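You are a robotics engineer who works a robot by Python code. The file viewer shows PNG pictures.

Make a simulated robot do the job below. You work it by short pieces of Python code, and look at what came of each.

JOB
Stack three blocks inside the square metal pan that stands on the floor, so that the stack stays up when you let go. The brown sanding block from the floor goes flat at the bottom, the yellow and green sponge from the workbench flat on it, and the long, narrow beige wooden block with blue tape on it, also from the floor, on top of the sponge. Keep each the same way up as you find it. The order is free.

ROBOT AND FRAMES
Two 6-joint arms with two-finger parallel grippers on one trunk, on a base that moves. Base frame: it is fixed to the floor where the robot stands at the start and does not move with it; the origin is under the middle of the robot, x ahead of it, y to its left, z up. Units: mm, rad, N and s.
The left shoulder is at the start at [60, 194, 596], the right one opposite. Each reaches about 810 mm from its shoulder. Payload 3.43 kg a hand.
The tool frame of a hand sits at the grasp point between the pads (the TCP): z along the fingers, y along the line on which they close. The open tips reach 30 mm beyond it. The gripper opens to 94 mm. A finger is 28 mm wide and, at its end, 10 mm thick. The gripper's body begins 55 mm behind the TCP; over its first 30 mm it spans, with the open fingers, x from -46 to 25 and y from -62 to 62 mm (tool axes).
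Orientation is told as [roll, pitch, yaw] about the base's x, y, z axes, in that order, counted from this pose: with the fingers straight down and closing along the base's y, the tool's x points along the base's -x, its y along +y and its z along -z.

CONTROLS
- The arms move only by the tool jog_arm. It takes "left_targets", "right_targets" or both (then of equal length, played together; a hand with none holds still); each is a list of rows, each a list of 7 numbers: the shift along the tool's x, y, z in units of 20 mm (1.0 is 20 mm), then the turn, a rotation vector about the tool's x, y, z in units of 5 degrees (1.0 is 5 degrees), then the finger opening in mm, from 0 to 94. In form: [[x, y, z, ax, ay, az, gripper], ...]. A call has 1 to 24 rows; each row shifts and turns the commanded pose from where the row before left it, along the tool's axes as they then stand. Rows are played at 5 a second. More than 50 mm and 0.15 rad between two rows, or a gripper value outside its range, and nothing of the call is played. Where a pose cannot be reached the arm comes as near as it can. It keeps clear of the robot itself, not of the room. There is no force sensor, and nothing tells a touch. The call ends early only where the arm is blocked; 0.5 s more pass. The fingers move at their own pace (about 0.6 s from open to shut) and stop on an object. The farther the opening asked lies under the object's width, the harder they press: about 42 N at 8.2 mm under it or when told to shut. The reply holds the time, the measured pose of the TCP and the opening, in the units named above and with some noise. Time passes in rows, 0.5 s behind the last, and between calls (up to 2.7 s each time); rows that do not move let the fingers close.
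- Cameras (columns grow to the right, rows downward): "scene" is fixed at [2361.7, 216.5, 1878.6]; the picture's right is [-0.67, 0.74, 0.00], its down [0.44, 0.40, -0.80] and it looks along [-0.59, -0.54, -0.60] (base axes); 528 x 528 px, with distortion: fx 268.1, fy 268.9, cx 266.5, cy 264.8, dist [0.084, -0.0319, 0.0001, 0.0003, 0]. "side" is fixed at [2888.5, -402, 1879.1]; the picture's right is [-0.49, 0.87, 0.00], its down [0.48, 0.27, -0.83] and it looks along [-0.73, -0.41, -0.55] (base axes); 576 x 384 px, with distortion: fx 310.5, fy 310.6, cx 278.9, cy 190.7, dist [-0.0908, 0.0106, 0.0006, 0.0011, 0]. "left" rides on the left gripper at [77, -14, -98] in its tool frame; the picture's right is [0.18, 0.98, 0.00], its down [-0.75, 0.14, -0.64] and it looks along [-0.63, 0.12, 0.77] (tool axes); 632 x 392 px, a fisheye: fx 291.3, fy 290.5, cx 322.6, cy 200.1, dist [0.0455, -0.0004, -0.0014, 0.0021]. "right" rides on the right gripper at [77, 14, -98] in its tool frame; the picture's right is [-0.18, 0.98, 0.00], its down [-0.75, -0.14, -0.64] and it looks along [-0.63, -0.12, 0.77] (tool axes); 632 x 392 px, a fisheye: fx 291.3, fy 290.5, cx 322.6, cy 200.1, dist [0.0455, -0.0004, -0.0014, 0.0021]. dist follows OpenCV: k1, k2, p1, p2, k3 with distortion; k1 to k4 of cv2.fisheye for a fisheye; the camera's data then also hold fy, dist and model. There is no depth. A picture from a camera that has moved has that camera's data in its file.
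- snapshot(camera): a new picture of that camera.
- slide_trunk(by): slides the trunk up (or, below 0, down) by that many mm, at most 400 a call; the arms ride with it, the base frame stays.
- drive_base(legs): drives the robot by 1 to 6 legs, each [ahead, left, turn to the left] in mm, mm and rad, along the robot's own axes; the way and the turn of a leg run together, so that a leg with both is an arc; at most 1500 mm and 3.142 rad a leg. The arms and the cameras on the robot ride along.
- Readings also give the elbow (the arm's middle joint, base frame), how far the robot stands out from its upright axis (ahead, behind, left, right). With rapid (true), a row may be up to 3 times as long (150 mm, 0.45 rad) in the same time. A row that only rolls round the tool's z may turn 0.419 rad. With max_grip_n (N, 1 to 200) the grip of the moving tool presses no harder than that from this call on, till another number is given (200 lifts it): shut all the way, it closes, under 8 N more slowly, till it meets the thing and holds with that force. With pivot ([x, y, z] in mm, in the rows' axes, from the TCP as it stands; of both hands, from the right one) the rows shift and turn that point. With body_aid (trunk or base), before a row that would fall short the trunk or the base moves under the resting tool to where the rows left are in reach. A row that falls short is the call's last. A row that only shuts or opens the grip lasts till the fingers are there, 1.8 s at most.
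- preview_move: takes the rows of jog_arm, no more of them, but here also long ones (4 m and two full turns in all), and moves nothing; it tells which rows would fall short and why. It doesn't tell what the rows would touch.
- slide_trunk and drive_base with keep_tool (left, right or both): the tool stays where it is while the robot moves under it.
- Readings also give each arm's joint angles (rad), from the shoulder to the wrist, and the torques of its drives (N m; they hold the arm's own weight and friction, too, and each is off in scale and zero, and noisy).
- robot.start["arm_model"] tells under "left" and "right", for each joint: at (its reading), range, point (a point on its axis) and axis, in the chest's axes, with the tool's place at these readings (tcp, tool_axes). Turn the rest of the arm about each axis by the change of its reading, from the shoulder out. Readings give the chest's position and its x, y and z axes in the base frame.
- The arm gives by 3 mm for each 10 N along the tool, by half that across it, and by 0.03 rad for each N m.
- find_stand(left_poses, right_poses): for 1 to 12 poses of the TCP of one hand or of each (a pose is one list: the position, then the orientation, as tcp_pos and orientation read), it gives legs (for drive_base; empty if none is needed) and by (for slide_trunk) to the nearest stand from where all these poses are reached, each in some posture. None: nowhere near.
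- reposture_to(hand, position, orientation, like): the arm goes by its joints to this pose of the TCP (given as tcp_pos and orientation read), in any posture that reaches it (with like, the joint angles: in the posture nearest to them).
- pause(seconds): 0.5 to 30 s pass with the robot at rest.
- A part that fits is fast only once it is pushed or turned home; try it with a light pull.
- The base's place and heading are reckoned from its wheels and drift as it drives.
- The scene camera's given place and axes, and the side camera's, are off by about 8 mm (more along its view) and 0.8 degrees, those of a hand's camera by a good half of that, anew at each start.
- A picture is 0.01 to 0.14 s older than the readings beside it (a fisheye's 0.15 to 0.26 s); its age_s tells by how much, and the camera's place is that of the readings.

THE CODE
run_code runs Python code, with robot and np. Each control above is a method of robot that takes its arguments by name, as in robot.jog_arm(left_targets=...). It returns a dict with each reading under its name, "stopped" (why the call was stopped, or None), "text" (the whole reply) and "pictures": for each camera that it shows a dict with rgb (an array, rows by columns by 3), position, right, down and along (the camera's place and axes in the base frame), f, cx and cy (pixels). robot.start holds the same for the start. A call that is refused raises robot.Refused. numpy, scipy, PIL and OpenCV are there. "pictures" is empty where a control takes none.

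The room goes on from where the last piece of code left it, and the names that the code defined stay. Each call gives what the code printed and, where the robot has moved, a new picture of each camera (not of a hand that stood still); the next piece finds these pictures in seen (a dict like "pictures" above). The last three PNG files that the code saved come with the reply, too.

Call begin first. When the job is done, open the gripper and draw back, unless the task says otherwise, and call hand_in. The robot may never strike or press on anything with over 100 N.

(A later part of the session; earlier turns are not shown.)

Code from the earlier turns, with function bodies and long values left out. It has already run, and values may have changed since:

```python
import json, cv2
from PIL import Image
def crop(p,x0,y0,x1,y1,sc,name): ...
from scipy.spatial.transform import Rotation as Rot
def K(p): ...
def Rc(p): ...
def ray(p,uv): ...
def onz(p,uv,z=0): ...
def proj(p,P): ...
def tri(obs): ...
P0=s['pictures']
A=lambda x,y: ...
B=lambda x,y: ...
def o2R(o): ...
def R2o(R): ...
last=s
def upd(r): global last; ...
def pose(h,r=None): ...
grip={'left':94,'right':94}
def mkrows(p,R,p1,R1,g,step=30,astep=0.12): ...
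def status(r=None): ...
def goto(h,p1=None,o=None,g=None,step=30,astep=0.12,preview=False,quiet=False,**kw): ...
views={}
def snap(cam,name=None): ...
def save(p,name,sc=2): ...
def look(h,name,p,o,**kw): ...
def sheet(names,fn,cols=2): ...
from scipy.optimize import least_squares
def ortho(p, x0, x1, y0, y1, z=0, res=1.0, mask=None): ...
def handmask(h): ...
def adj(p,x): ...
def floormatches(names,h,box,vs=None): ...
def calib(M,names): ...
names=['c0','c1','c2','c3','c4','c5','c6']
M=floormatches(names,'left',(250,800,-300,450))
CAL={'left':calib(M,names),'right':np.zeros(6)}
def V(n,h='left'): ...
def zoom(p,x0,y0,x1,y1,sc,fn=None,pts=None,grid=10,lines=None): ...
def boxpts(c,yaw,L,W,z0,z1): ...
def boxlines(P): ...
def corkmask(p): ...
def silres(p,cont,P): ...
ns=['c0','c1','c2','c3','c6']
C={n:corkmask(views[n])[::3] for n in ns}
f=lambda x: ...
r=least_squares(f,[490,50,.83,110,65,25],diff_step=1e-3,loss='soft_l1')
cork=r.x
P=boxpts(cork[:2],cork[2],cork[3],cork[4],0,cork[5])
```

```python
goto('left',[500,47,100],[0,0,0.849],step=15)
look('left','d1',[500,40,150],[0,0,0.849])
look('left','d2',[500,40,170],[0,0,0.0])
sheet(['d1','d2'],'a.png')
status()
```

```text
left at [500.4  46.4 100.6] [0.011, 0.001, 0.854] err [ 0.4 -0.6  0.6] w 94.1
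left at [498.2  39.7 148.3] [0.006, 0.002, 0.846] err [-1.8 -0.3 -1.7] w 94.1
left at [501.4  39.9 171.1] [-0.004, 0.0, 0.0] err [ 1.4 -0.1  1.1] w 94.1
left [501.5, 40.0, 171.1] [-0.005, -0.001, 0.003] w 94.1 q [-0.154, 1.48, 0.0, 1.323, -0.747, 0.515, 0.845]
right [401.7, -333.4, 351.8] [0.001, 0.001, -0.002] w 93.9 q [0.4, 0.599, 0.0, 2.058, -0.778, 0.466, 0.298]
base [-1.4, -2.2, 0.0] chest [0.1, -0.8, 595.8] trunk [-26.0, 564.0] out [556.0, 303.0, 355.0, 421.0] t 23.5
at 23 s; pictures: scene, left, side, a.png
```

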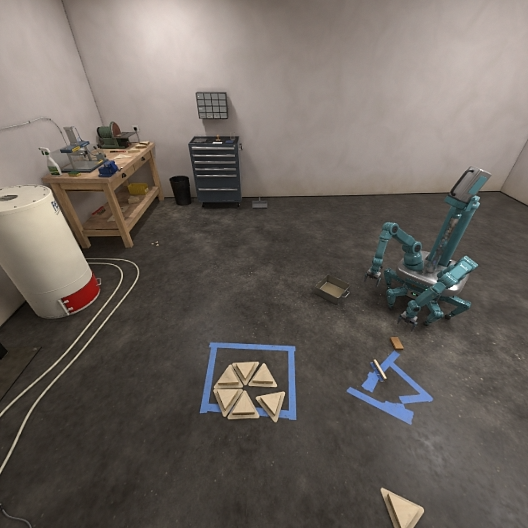

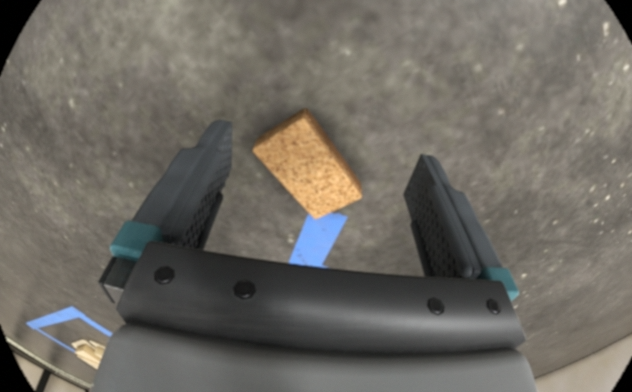

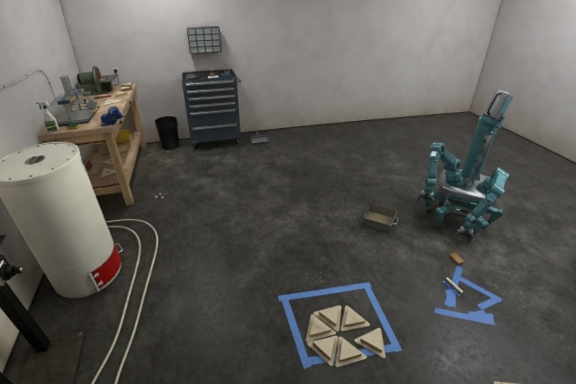

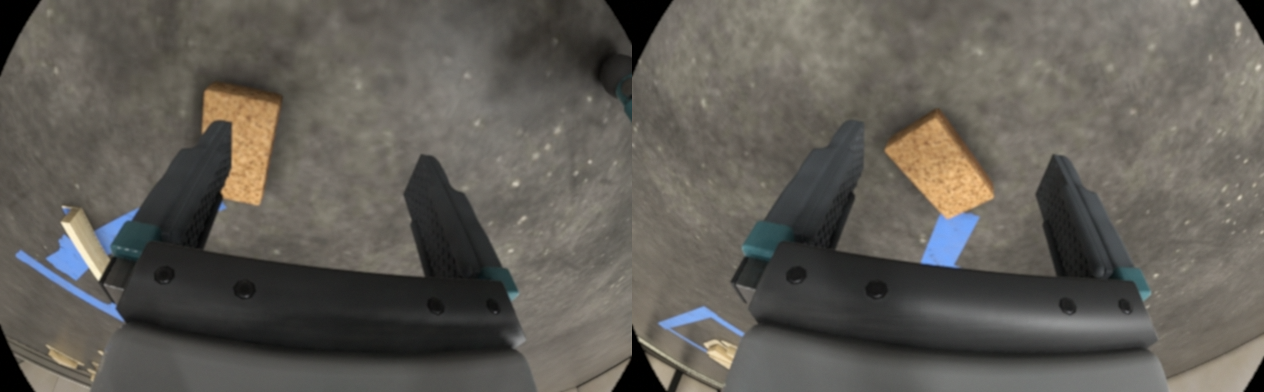

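```python
def fitcork(ns,x0,h='left',z0=0):
    C={n:corkmask(views[n])[::2] for n in ns}
    f=lambda x:np.concatenate([silres(V(n,h),C[n],boxpts(x[:2],x[2],cork[3],cork[4],z0,z0+cork[5])) for n in ns])
    r=least_squares(f,x0,diff_step=1e-3,loss='soft_l1'); print('cork',r.x.round(3).tolist(),np.std(r.fun)); return r.x
ck=fitcork(['d2'],[570,45,.85])
print(robot.find_stand(left_poses=[[ck[0],ck[1],35,0,0,ck[2]]]))
goto('left',[ck[0],ck[1],35],[0,0,ck[2]],preview=True);
```

```text
cork [592.121, 41.328, 0.765] 0.6671173000434562
{'stopped': None, 'text': 'legs: [[225.0, -75.0, 0.0]]\nby: 0.0', 'legs': [[225.0, -75.0, 0.0]], 'by': 0.0, 'pictures': {}}
left hand would fall short: row 4, 5, 6 (row 4: joint 2 at its end (1 is at the shoulder); short by 6.0 mm and 0.017 rad; no clear posture reaches the last pose from here; it does with the base 200.0 mm ahead and 0.0 to the left; with body_aid the robot looks for a place from which the rows are in reach)
at 23 s; pictures: scene, side
```

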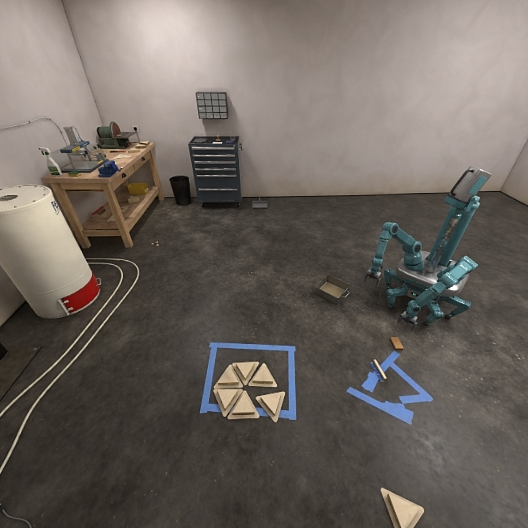

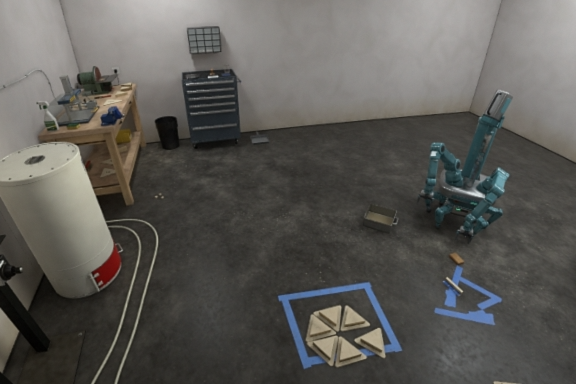

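```python
r=upd(robot.drive_base(legs=[[130,0,0]])); status()
look('left','e1',[570,20,140],[0,0,ck[2]])
look('left','e2',[ck[0],ck[1],90],[0,0,ck[2]])
ck=fitcork(['e1'],ck); ck=fitcork(['e2'],ck)
P=boxpts(ck[:2],ck[2],cork[3],cork[4],0,cork[5])
zoom(V('e2'),120,0,520,260,3,'a.png',pts=P);
```

```text
left [627.5, 39.6, 170.0] [-0.005, -0.001, 0.007] w 94.1 q [-0.154, 1.478, 0.0, 1.326, -0.749, 0.513, 0.848]
right [529.3, -333.0, 351.8] [0.001, 0.001, 0.0] w 93.9 q [0.4, 0.599, 0.0, 2.058, -0.778, 0.466, 0.3]
base [128.5, -0.3, 0.002] chest [126.2, -0.1, 595.7] trunk [-25.0, 565.0] out [556.0, 310.0, 355.0, 421.0] t 26.4
left at [570.9  21.  140.2] [-0.004, -0.002, 0.768] err [0.9 1.  0.2] w 94.1
left at [591.6  41.   89.6] [0.004, -0.003, 0.765] err [-0.5 -0.3 -0.4] w 94.1
cork [591.811, 42.451, 0.771] 0.7962590270669107
cork [592.337, 43.27, 0.769] 0.7681190485155293
at 30 s; pictures: scene, right, left, side, a.png
```

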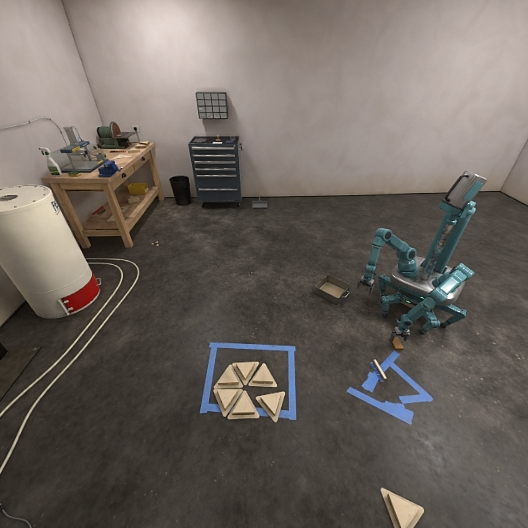

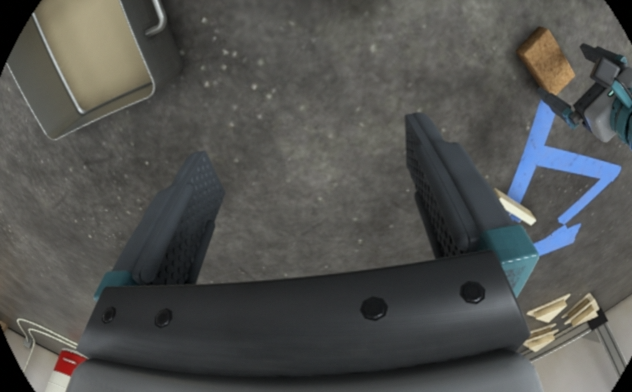

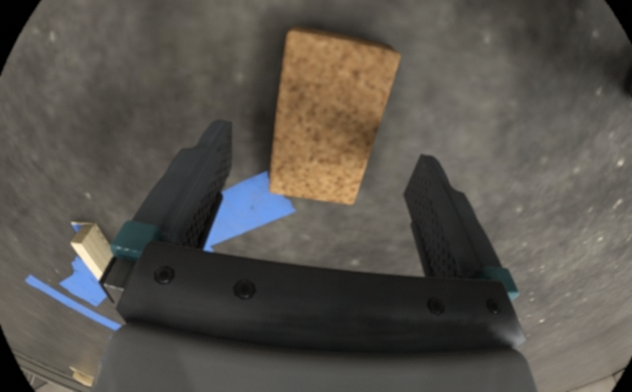

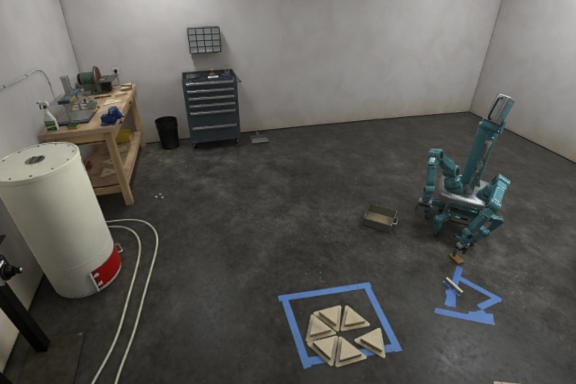

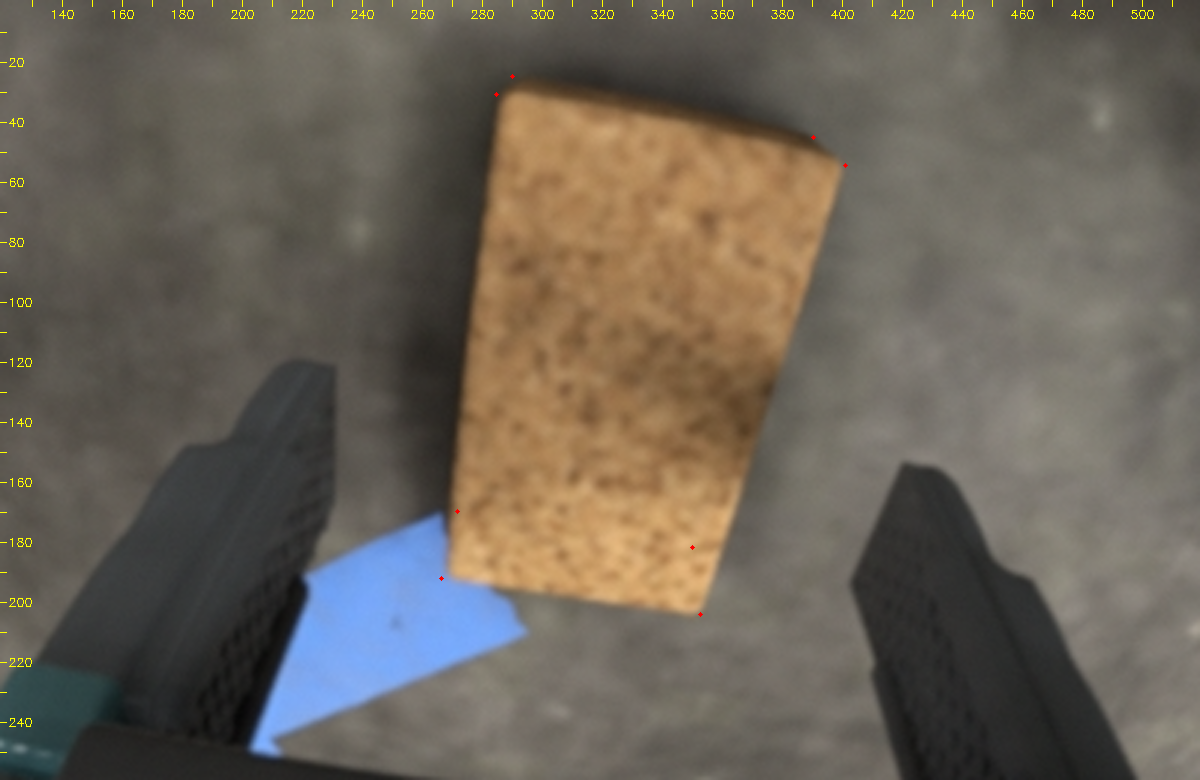

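```python
yw=0.776
look('left','e3',[ck[0],ck[1],68],[0,0,yw],step=10)
c2=fitcork(['e3'],ck)
if np.hypot(*(c2[:2]-ck[:2]))<5:
    look('left','e4',[c2[0],c2[1],36],[0,0,yw],step=8)
    zoom(V('e4'),120,0,520,260,3,'a.png',pts=P)
status()
```

```text
left at [593.8  44.2  69. ] [-0.003, 0.007, 0.775] err [1.5 0.9 1. ] w 94.1
cork [589.77, 41.282, 0.768] 0.8378486649990986
left at [591.   43.4  35.7] [0.007, -0.003, 0.772] err [ 1.2  2.1 -0.3] w 94.1
left [591.0, 43.3, 35.8] [0.006, -0.001, 0.773] w 94.1 q [-0.056, 1.859, 0.0, 1.014, -0.911, 0.456, 1.689]
right [529.4, -333.0, 351.8] [0.001, 0.001, 0.0] w 93.9 q [0.4, 0.599, 0.0, 2.058, -0.778, 0.466, 0.3]
base [128.6, -0.3, 0.002] chest [126.3, -0.1, 595.7] trunk [-25.0, 565.0] out [517.0, 310.0, 355.0, 421.0] t 33.5
at 34 s; pictures: scene, left, side, a.png
```

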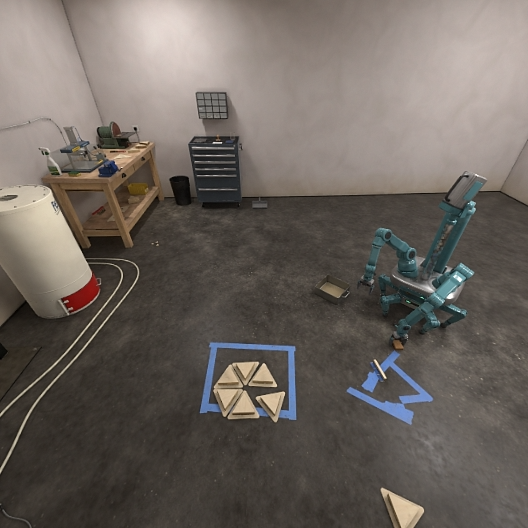

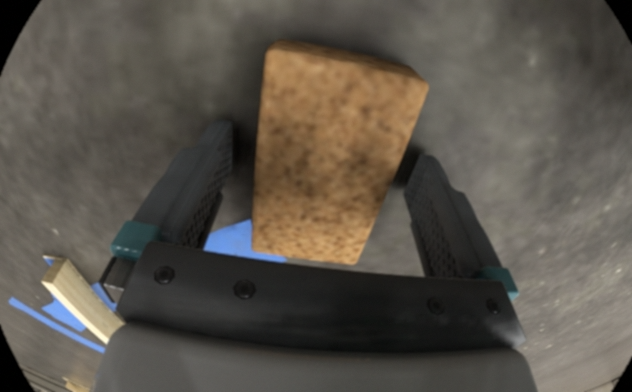

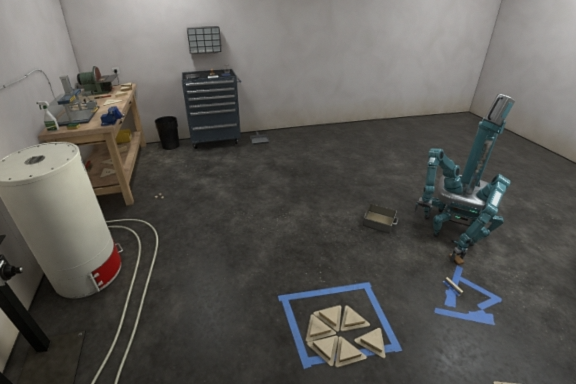

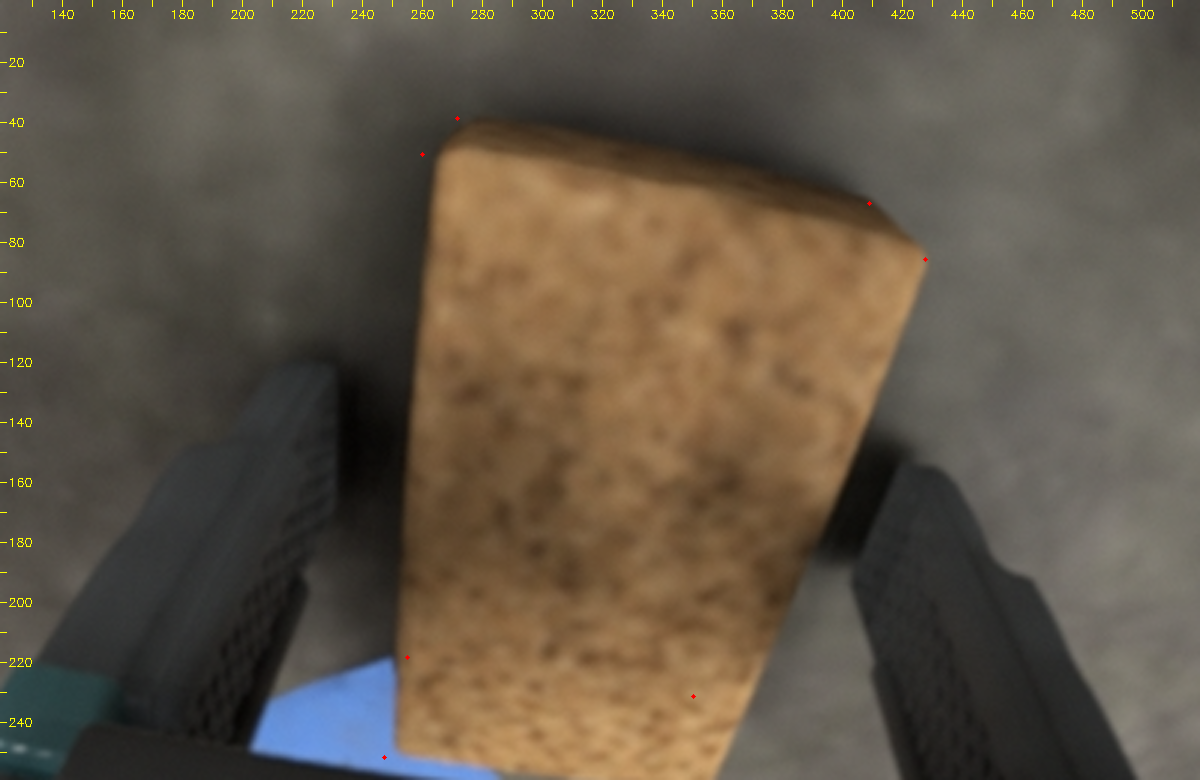

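```python
def setgrip(h,g,n=2,**kw):
    grip[h]=g
    r=upd(robot.jog_arm(**{h+'_targets':[[0,0,0,0,0,0,g]]*n},**kw)); print('width',r[h+'_gripper_width'],r[h+'_tcp_pos'],r[h+'_orientation']); return r
setgrip('left',0,3,max_grip_n=25)
gz_cork=pose('left'); snap('left','g1')
p,_=pose('left')
look('left','g2',p+[0,0,30],None,step=8)
look('left','g3',[570,60,260],[0,0,yw],step=25)
sheet(['g1','g2','g3'],'a.png')
```

```text
width 61.0 [591.1, 43.2, 36.1] [0.006, -0.001, 0.773]
left at [586.9  41.9  66.1] [0.006, -0.001, 0.773] err [-4.2 -1.3  0. ] w 61.0
left at [571.6  57.5 262.1] [0.003, -0.003, 0.784] err [ 1.6 -2.5  2.1] w 61.0
at 40 s; pictures: scene, left, side, a.png
```

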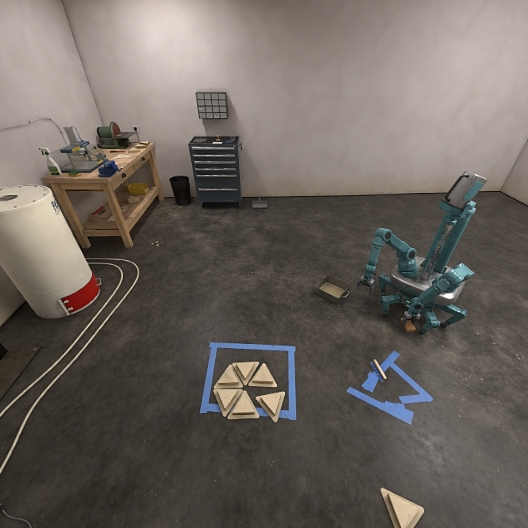

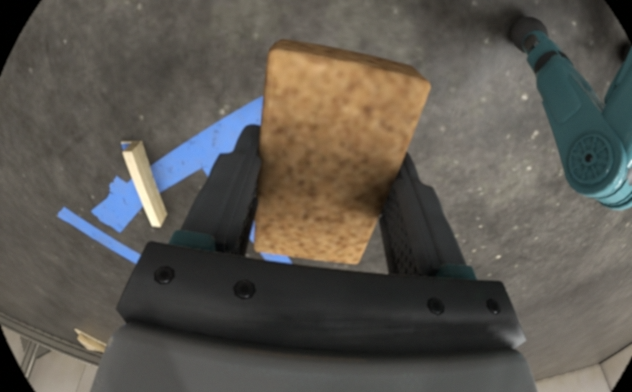

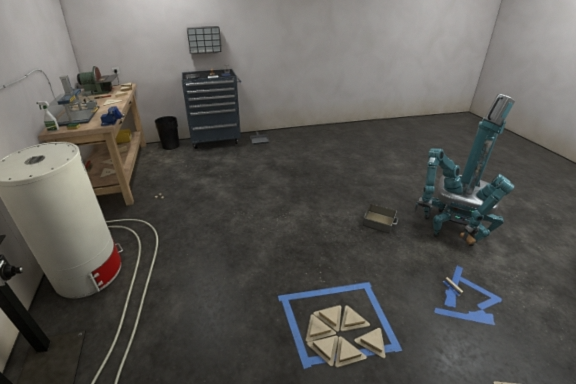

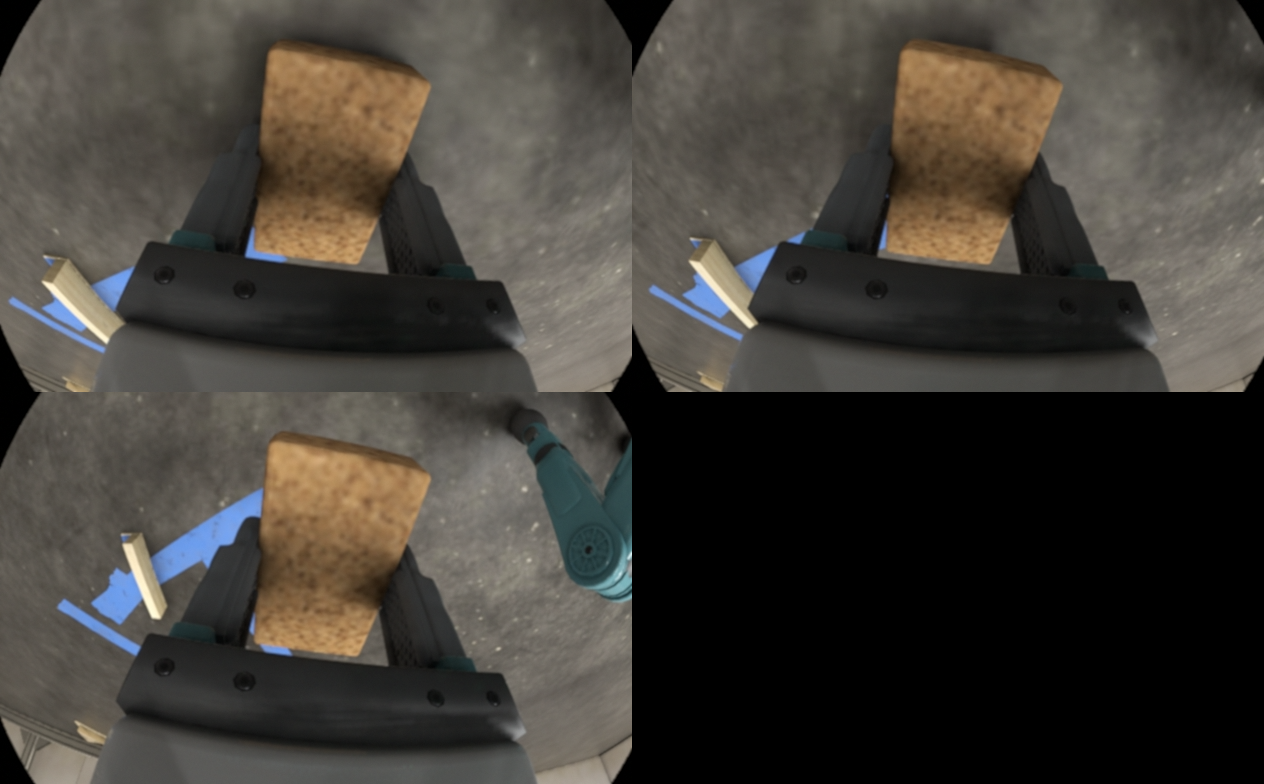

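```python
print('foot',onz(V('g3'),[(525,33)],20)-[128,0,0])
look('right','p1',[480,-520,330],[0,0,-0.6])
look('right','p2',[400,-620,300],[0,0,-1.5])
look('right','p3',[460,-640,300],[0,0,-0.2])
look('right','p4',[520,-450,250],[0,0,-1.7])
look('right','p5',[550,-330,200],[0,0,-0.9])
look('right','p6',[550,-330,300],[0,0,0.0])
sheet(['p1','p2','p3','p4','p5','p6'],'a.png')
```

```text
foot [[207.1 146.3  20. ]]
right at [ 480.2 -521.7  330.9] [0.003, 0.002, -0.594] err [ 0.2 -1.7  0.9] w 93.9
right at [ 400.  -619.6  298.4] [0.001, 0.002, -1.506] err [ 0.   0.4 -1.6] w 93.9
right at [ 460.3 -639.8  300.6] [-0.001, 0.001, -0.194] err [0.3 0.2 0.6] w 93.9
right at [ 518.6 -448.1  249.3] [0.0, -0.002, -1.699] err [-1.4  1.9 -0.7] w 93.9
right at [ 553.5 -330.6  200. ] [0.001, -0.004, -0.904] err [ 3.5 -0.6  0. ] w 93.9
right at [ 548.3 -329.3  301.9] [0.001, -0.001, 0.003] err [-1.7  0.7  1.9] w 93.9
at 56 s; pictures: scene, right, side, a.png
```

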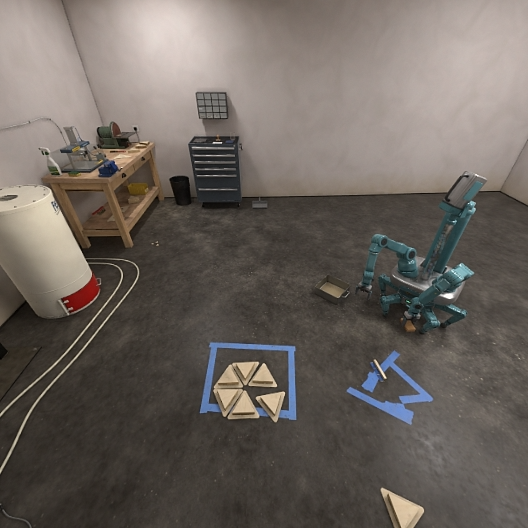

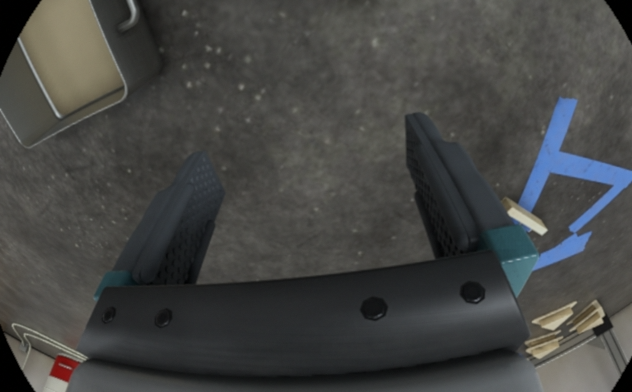

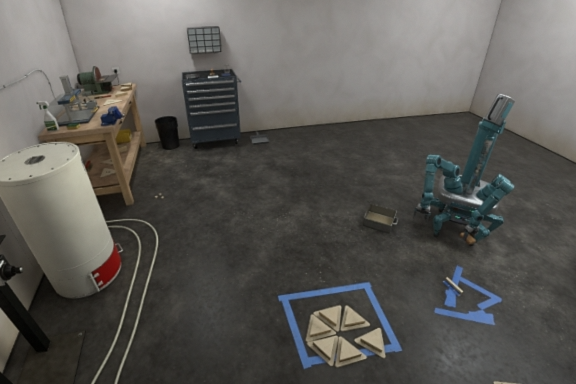

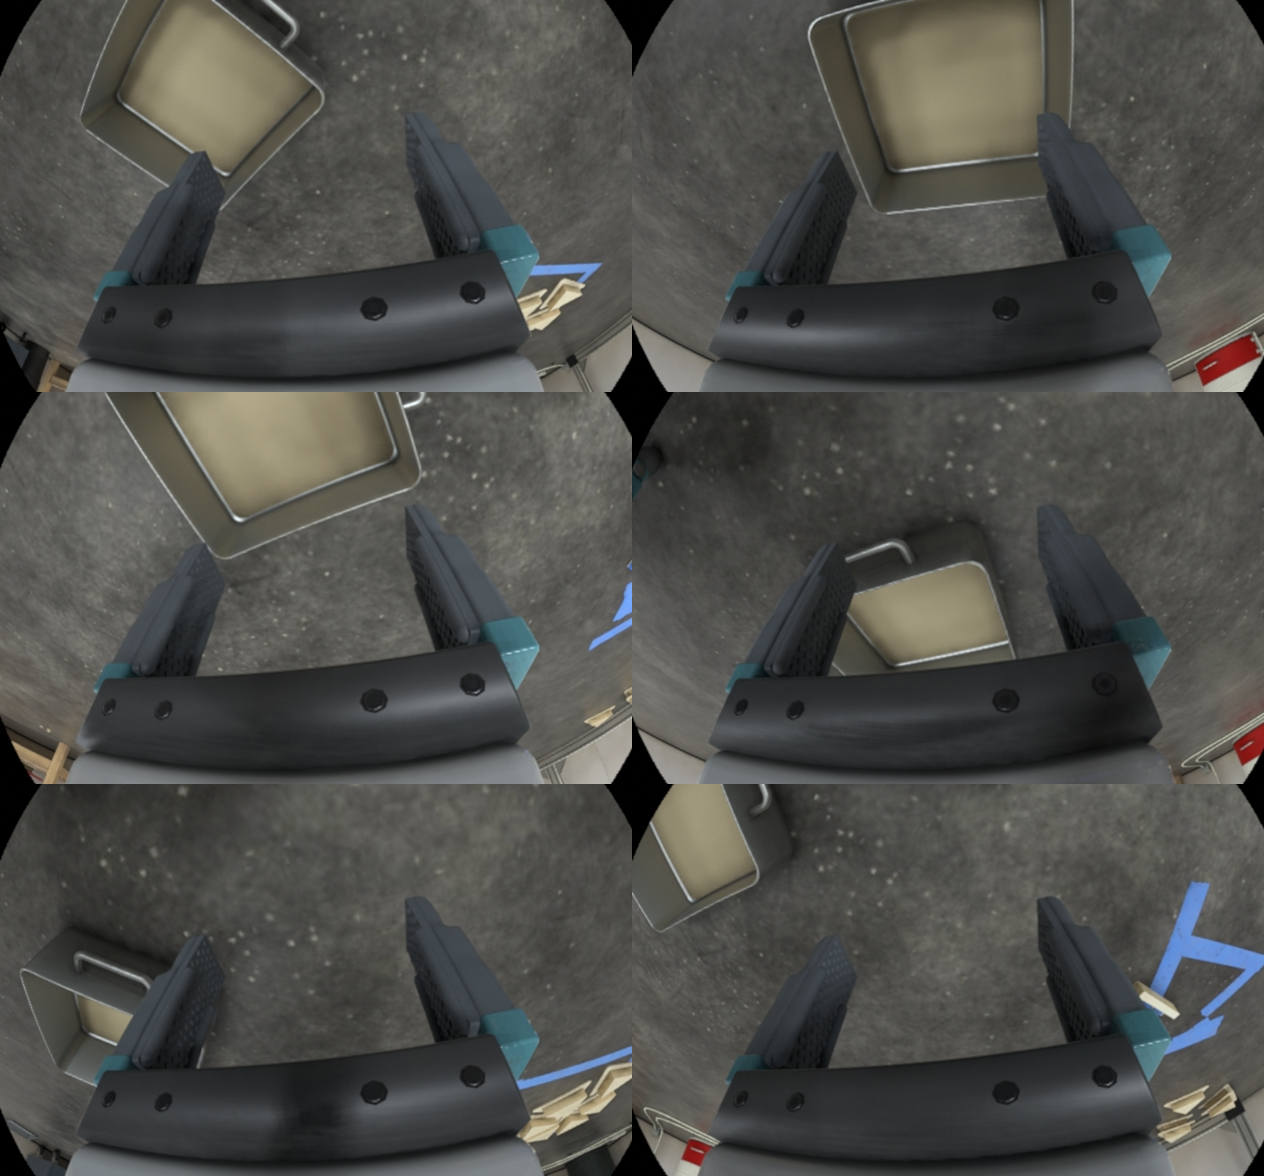

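```python
names=['p1','p2','p3','p4','p5','p6']
M=floormatches(names,'right',(200,950,-1000,0))
M=[m for m in M if not (200<onz(views[m[0]],m[2])[0,0]<620 and -950<onz(views[m[0]],m[2])[0,1]<-490)]
CAL['right']=calib(M,names)
VR=lambda n:V(n,'right')
print('rim +x -y',tri([(VR('p3'),(218,557-392)),(VR('p6'),(657-632,931-784)),(VR('p2'),(878-632,211))]))
print('rim +x +y',tri([(VR('p1'),(324,98)),(VR('p3'),(418,484-392)),(VR('p6'),(758-632,882-784)),(VR('p5'),(21,970-784))]))
print('rim -x -y',tri([(VR('p1'),(81,122)),(VR('p5'),(200,1065-784))]))
print('floor +x -y',tri([(VR('p1'),(224,177)),(VR('p3'),(237,522-392)),(VR('p6'),(693-632,902-784)),(VR('p2'),(890-632,171)),(VR('p4'),(893-632,667-392))]))
print('floor +x +y',tri([(VR('p3'),(396,457-392)),(VR('p2'),(846-632,17))]))
ims=[]
for z in (4,100):
    ims.append(np.hstack([ortho(VR(n),220,580,-880,-480,z,1.0) for n in ['p1','p2','p3']]))
Image.fromarray(np.vstack(ims)).save('a.png')
```

```text
n 358 rms before 6.101422523773726 after 0.14852941124185087
[ 8.2 -1.3  9.8] [-0.54, -0.08, 0.12]
[[-0.2  0.   0.3 -0.2 -0.9 -0.8]
 [ 0.  -0.1 -0.1  1.   0.3 -0.4]
 [-0.1  0.1 -0.  -1.3  1.4  0.9]
 [-0.1 -0.  -0.   0.1 -0.8  0.6]
 [ 0.2  0.2  0.2 -1.3 -0.1  0.3]
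 [ 0.2 -0.2 -0.3  1.3  0.1 -0.4]]
rim +x -y (array([ 439. , -623.1,  278.1]), [array([103.6, -54. ]), array([-96.6, -19.5]), array([144.9, -50.5])])
rim +x +y (array([ 469.8, -498. ,  186.5]), [array([ -0.8, -44. ]), array([ 78.7, -41.5]), array([-36.5, -37.7]), array([104.5, 102.6])])
rim -x -y (array([ 460.4, -504.4,  257.5]), [array([223. , -45.5]), array([-117.5,   86.2])])
floor +x -y (array([ 443.4, -619.1,  216.6]), [array([-25.2, -28.5]), array([ 94. , -54.2]), array([-76.9, -21.6]), array([120.8, -68.8]), array([30.9, 47.3])])
floor +x +y (array([ 405.8, -573.7,  341.3]), [array([120.2, -61.1]), array([ 66.1, 122.3])])
at 56 s; pictures: a.png
```

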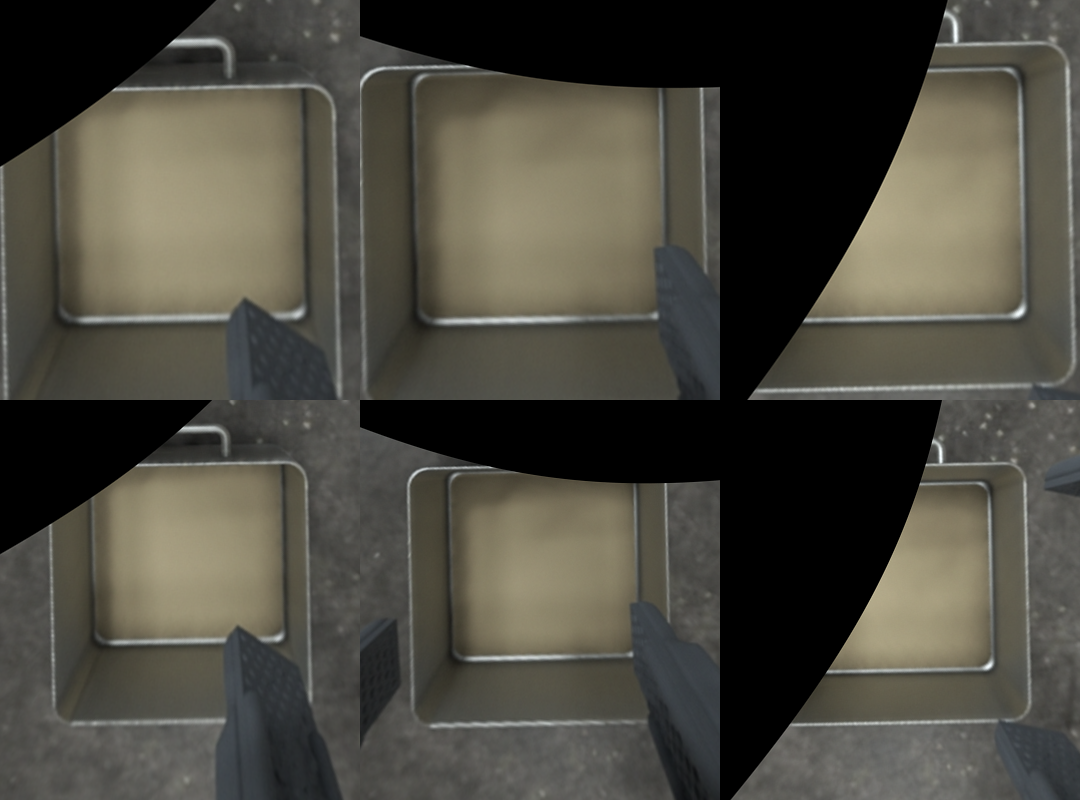

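```python
print('rim +x -y',tri([(VR('p3'),(218,557-392)),(VR('p6'),(657-632,931-784)),(adj(P0['right'],CAL['right']),(92,197))]))
print('rim +x +y',tri([(VR('p1'),(324,98)),(VR('p3'),(418,484-392)),(VR('p6'),(758-632,882-784)),(VR('p4'),(979-632,564-392))]))
print('rim -x -y',tri([(VR('p1'),(81,122)),(VR('p2'),(878-632,211)),(VR('p5'),(59,1070-784))]))
print('floor +x -y',tri([(VR('p1'),(224,177)),(VR('p3'),(237,522-392)),(VR('p6'),(693-632,902-784))]))
print('floor -x -y',tri([(VR('p1'),(118,100)),(VR('p2'),(890-632,171)),(VR('p4'),(893-632,667-392)),(VR('p5'),(86,1033-784))]))
```

```text
rim +x -y (array([ 528.3, -797.2,   96.8]), [array([2.5, 2.1]), array([ 1., -0.]), array([-2.3, -1.5])])
rim +x +y (array([ 522.8, -548.2,  101.1]), [array([0.1, 2.9]), array([0.9, 0.1]), array([-0.2, -2.8]), array([ 0.2, -0.7])])
rim -x -y (array([ 280.8, -795.5,  103.6]), [array([-0.4,  1.1]), array([-0.4, -1. ]), array([ 0.1, -0.2])])
floor +x -y (array([ 524.6, -799.8,    0.1]), [array([ 2.2, -0.6]), array([-1.2,  0.4]), array([-1.2, -0.7])])
floor -x -y (array([ 287.2, -796.3,   11.1]), [array([-1.2,  0.1]), array([3.2, 0.1]), array([-0.8, -0.8]), array([-1.1, -0.3])])
at 56 s; pictures: none, as the robot has not moved
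```

```python
def base(): return np.array(last['robot x, y, heading'],float)
def r2w(p,b=None):
    b=base() if b is None else b;c,s_=np.cos(b[2]),np.sin(b[2])
    return np.array([b[0]+c*p[0]-s_*p[1],b[1]+s_*p[0]+c*p[1],p[2]])
def w2r(p,b=None):
    b=base() if b is None else b;c,s_=np.cos(b[2]),np.sin(b[2]);dx,dy=p[0]-b[0],p[1]-b[1]
    return np.array([c*dx+s_*dy,-s_*dx+c*dy,p[2]])
def driveto(x,y):
    d=w2r([x,y,0]); r=upd(robot.drive_base(legs=[[float(d[0]),float(d[1]),0.]])); print('base',base().round(3).tolist()); return r
def turnto(a):
    d=(a-base()[2]+np.pi)%(2*np.pi)-np.pi; r=upd(robot.drive_base(legs=[[0,0,float(d)]])); print('base',base().round(3).tolist()); return r
goto('left',r2w([420,100,300]),[0,0,0.0])
goto('right',r2w([380,-260,340]),[0,0,0.0])
driveto(-150,0); driveto(-150,-734); driveto(-50,-734); status()
```

```text
left at [551.2 101.  299.7] [-0.001, -0.006, 0.0] err [ 2.8  0.5 -0.3] w 61.0
right at [ 511.2 -258.2  339.8] [-0.001, -0.003, 0.001] err [ 2.1  1.3 -0.2] w 93.9
base [-144.5, 0.8, 0.011]
base [-147.5, -719.9, 0.02]
base [-56.3, -732.2, 0.019]
left [367.8, -626.0, 300.2] [-0.002, -0.005, 0.018] w 61.0 q [-0.154, 0.965, 0.0, 1.997, -1.005, 0.412, 1.127]
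right [333.9, -987.9, 339.2] [0.002, 0.002, 0.018] w 93.9 q [0.243, 0.642, 0.0, 2.21, -1.045, 0.394, 0.754]
base [-56.3, -732.2, 0.019] chest [-52.1, -733.7, 595.2] trunk [-25.0, 565.0] out [472.0, 309.0, 356.0, 391.0] t 75.3
at 75 s; pictures: scene, right, left, side
```

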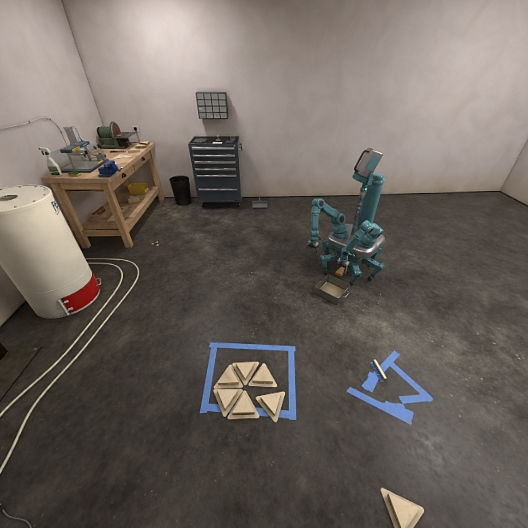

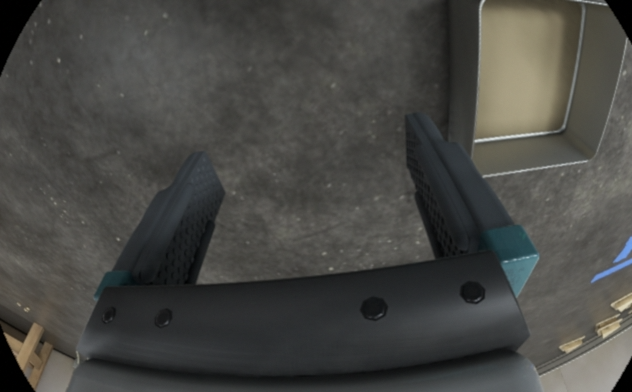

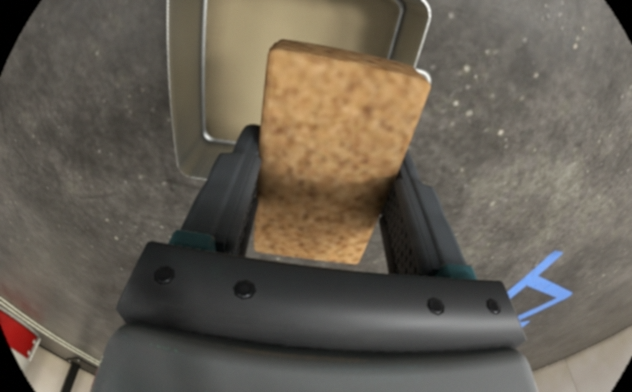

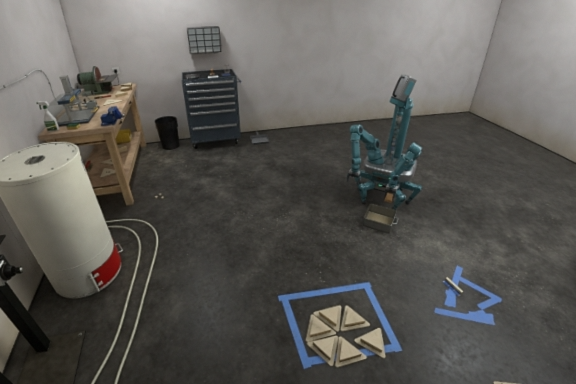

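```python
look('right','q1',[410,-900,260],[0,0,1.3])
look('left','q2',[330,-674,260],[0,0,0.0])
def gridim(im,x0,y1,res=1.0,stepmm=50):
    im=im.copy();h,w=im.shape[:2]
    for x in np.arange(np.ceil(x0/stepmm)*stepmm,x0+w*res,stepmm):
        u=int((x-x0)/res); cv2.line(im,(u,0),(u,8),(255,255,0),1); cv2.putText(im,str(int(x)),(u-14,20),0,0.4,(255,255,0),1)
    for y in np.arange(np.floor(y1/stepmm)*stepmm,y1-h*res,-stepmm):
        v=int((y1-y)/res); cv2.line(im,(0,v),(8,v),(255,255,0),1); cv2.putText(im,str(int(y)),(10,v+4),0,0.4,(255,255,0),1)
    return im
def og(p,x0,x1,y0,y1,z,res=1.0,st=50): return gridim(ortho(p,x0,x1,y0,y1,z,res),x0,y1,res,st)
Image.fromarray(np.vstack([np.hstack([og(p,200,600,-880,-480,z,0.8) for p in [VR('q1'),V('q2')]]) for z in (100,4)])).save('a.png')
```

```text
right at [ 408.7 -898.3  258.6] [0.001, 0.0, 1.298] err [-1.3  1.7 -1.4] w 93.9
left at [ 328.5 -673.6  259.3] [-0.003, 0.003, 0.001] err [-1.5  0.4 -0.7] w 61.0
at 80 s; pictures: scene, right, left, side, a.png
```

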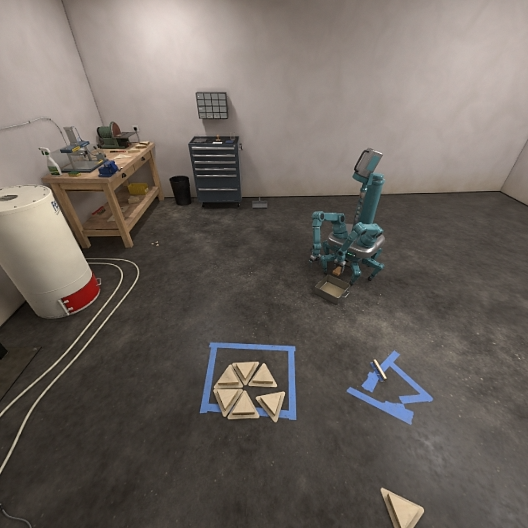

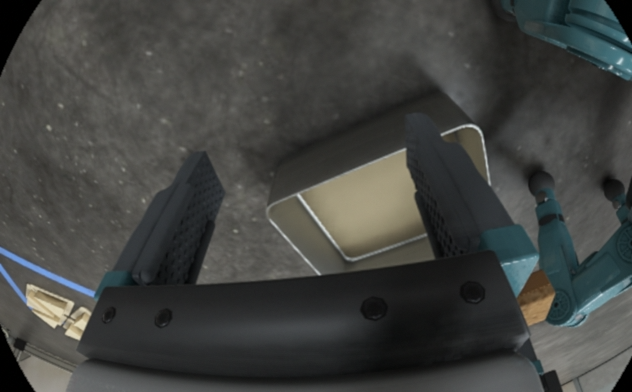

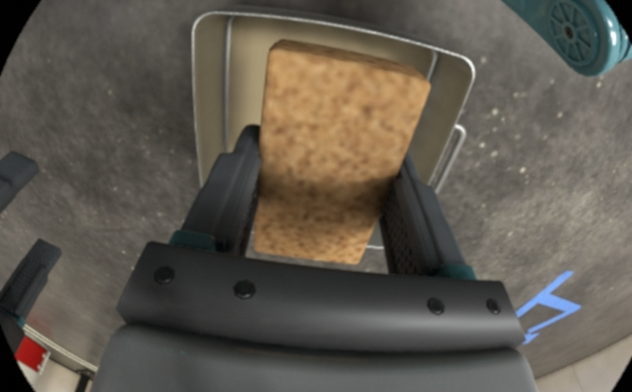

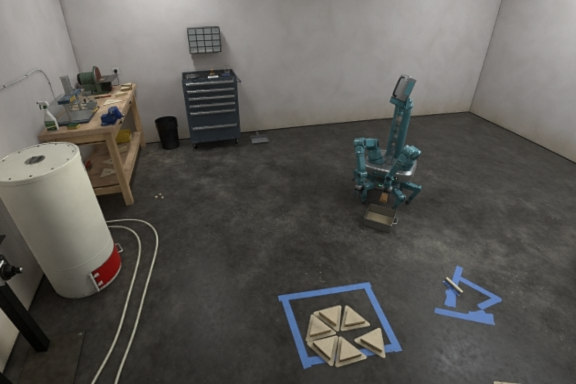

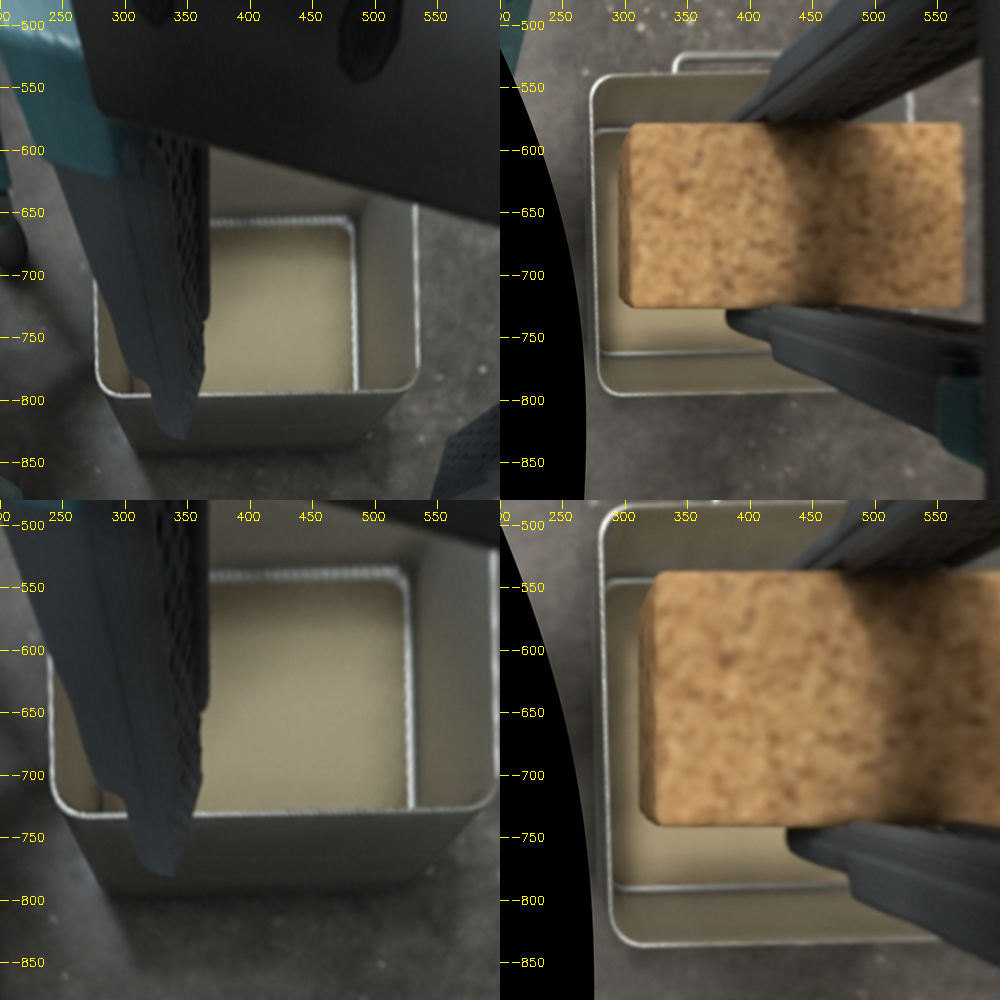

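```python
PAN=np.array([404,-667.]);PY=0.02
goto('right',[400,-860,320],[0,0,1.45])
goto('left',[*PAN,200],[0,0,PY])
goto('left',[*PAN,110],[0,0,PY],step=20)
look('left','q3',[*PAN,50],[0.004,0.003,PY],step=12)
snap('right','q4'); save(views['q4'],'a.png')
print(last['left_joint torques'])
```

```text
right at [ 401.  -861.1  321.9] [-0.007, 0.003, 1.455] err [ 1.  -1.1  1.9] w 93.9
left at [ 404.1 -667.1  202.1] [-0.005, -0.001, 0.019] err [ 0.1 -0.1  2.1] w 61.0
left at [ 405.4 -664.2  108.4] [0.003, -0.003, 0.019] err [ 1.4  2.8 -1.6] w 61.0
left at [ 405.4 -669.5   49.4] [0.01, 0.002, 0.018] err [ 1.4 -2.5 -0.6] w 61.0
[-5.89, -14.55, -0.32, -1.94, 0.01, -0.03, 0.02]
at 86 s; pictures: scene, right, left, side, a.png
```

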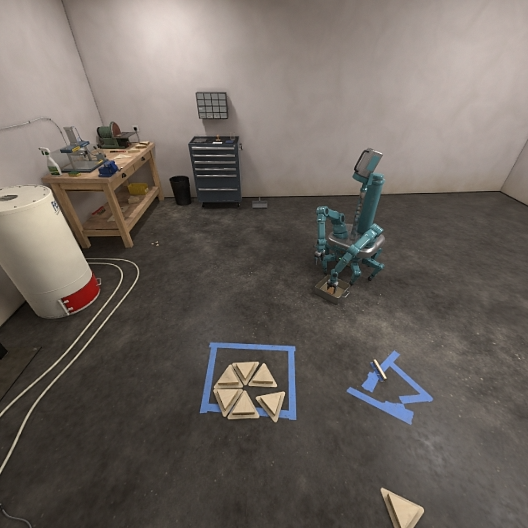

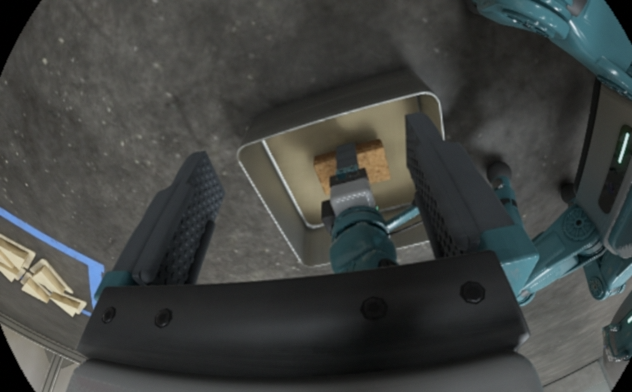

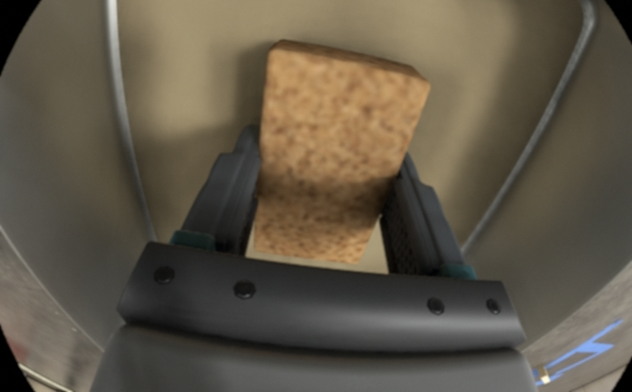

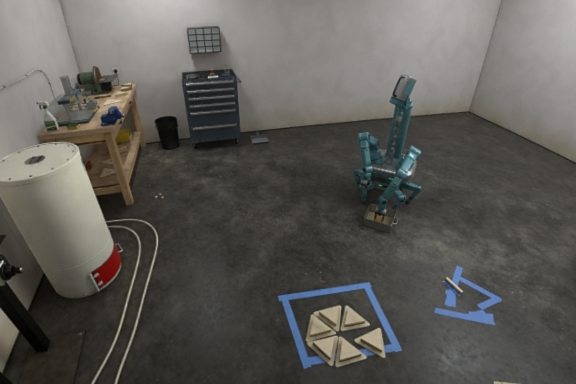

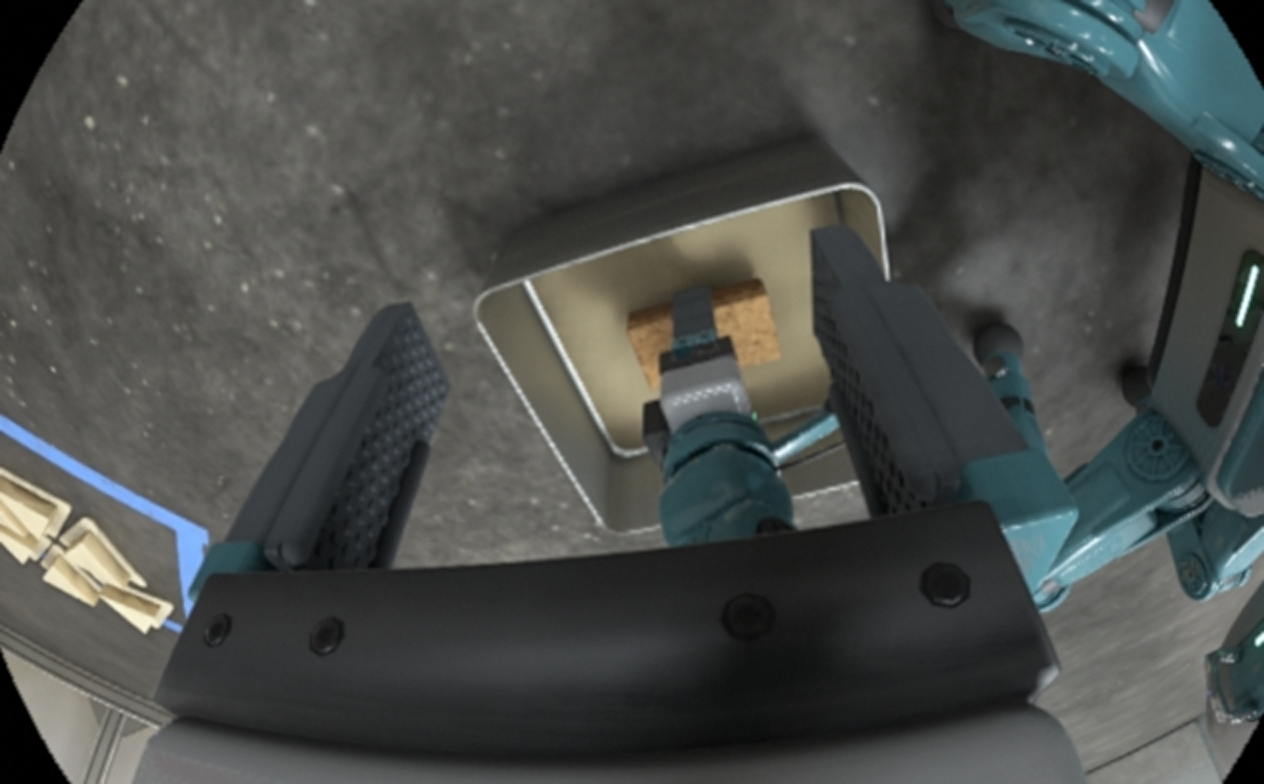

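```python
def stepz(h,dz,n=1):
    r=upd(robot.jog_arm(**{h+'_targets':[[0,0,dz/20/n,0,0,0,grip[h]]]*n}))
    print(r[h+'_tcp_pos'],r[h+'_orientation'],r[h+'_joint torques'],r[h+'_gripper_width']); return r
z=pose('left')[0][2]
for i in range(8):
    stepz('left',2); z-=2
    if pose('left')[0][2]-z>2.2 or last['stopped']: break
print('cmd',z)
```

```text
[404.7, -669.9, 47.1] [0.011, 0.001, 0.018] [-5.42, -13.9, -0.44, -2.15, -0.04, -0.02, 0.07] 61.0
[405.0, -668.9, 45.5] [0.01, 0.001, 0.019] [-5.51, -13.8, -0.25, -2.27, -0.01, -0.02, 0.03] 61.0
[403.8, -670.6, 43.2] [0.01, 0.001, 0.019] [-5.5, -14.03, -0.35, -1.86, -0.04, -0.07, 0.01] 61.0
[403.5, -668.4, 41.0] [0.01, 0.001, 0.019] [-5.55, -14.56, -0.44, -1.64, -0.07, -0.11, 0.05] 61.0
[403.4, -670.2, 40.7] [0.01, 0.0, 0.018] [-5.42, -13.03, -0.48, -2.31, 0.06, -0.04, 0.01] 61.0
[403.8, -670.3, 40.4] [0.007, -0.002, 0.015] [-5.8, -10.52, -0.45, -1.74, 0.15, -0.45, -0.03] 61.0
cmd 37.7
at 89 s; pictures: scene, left, side
```

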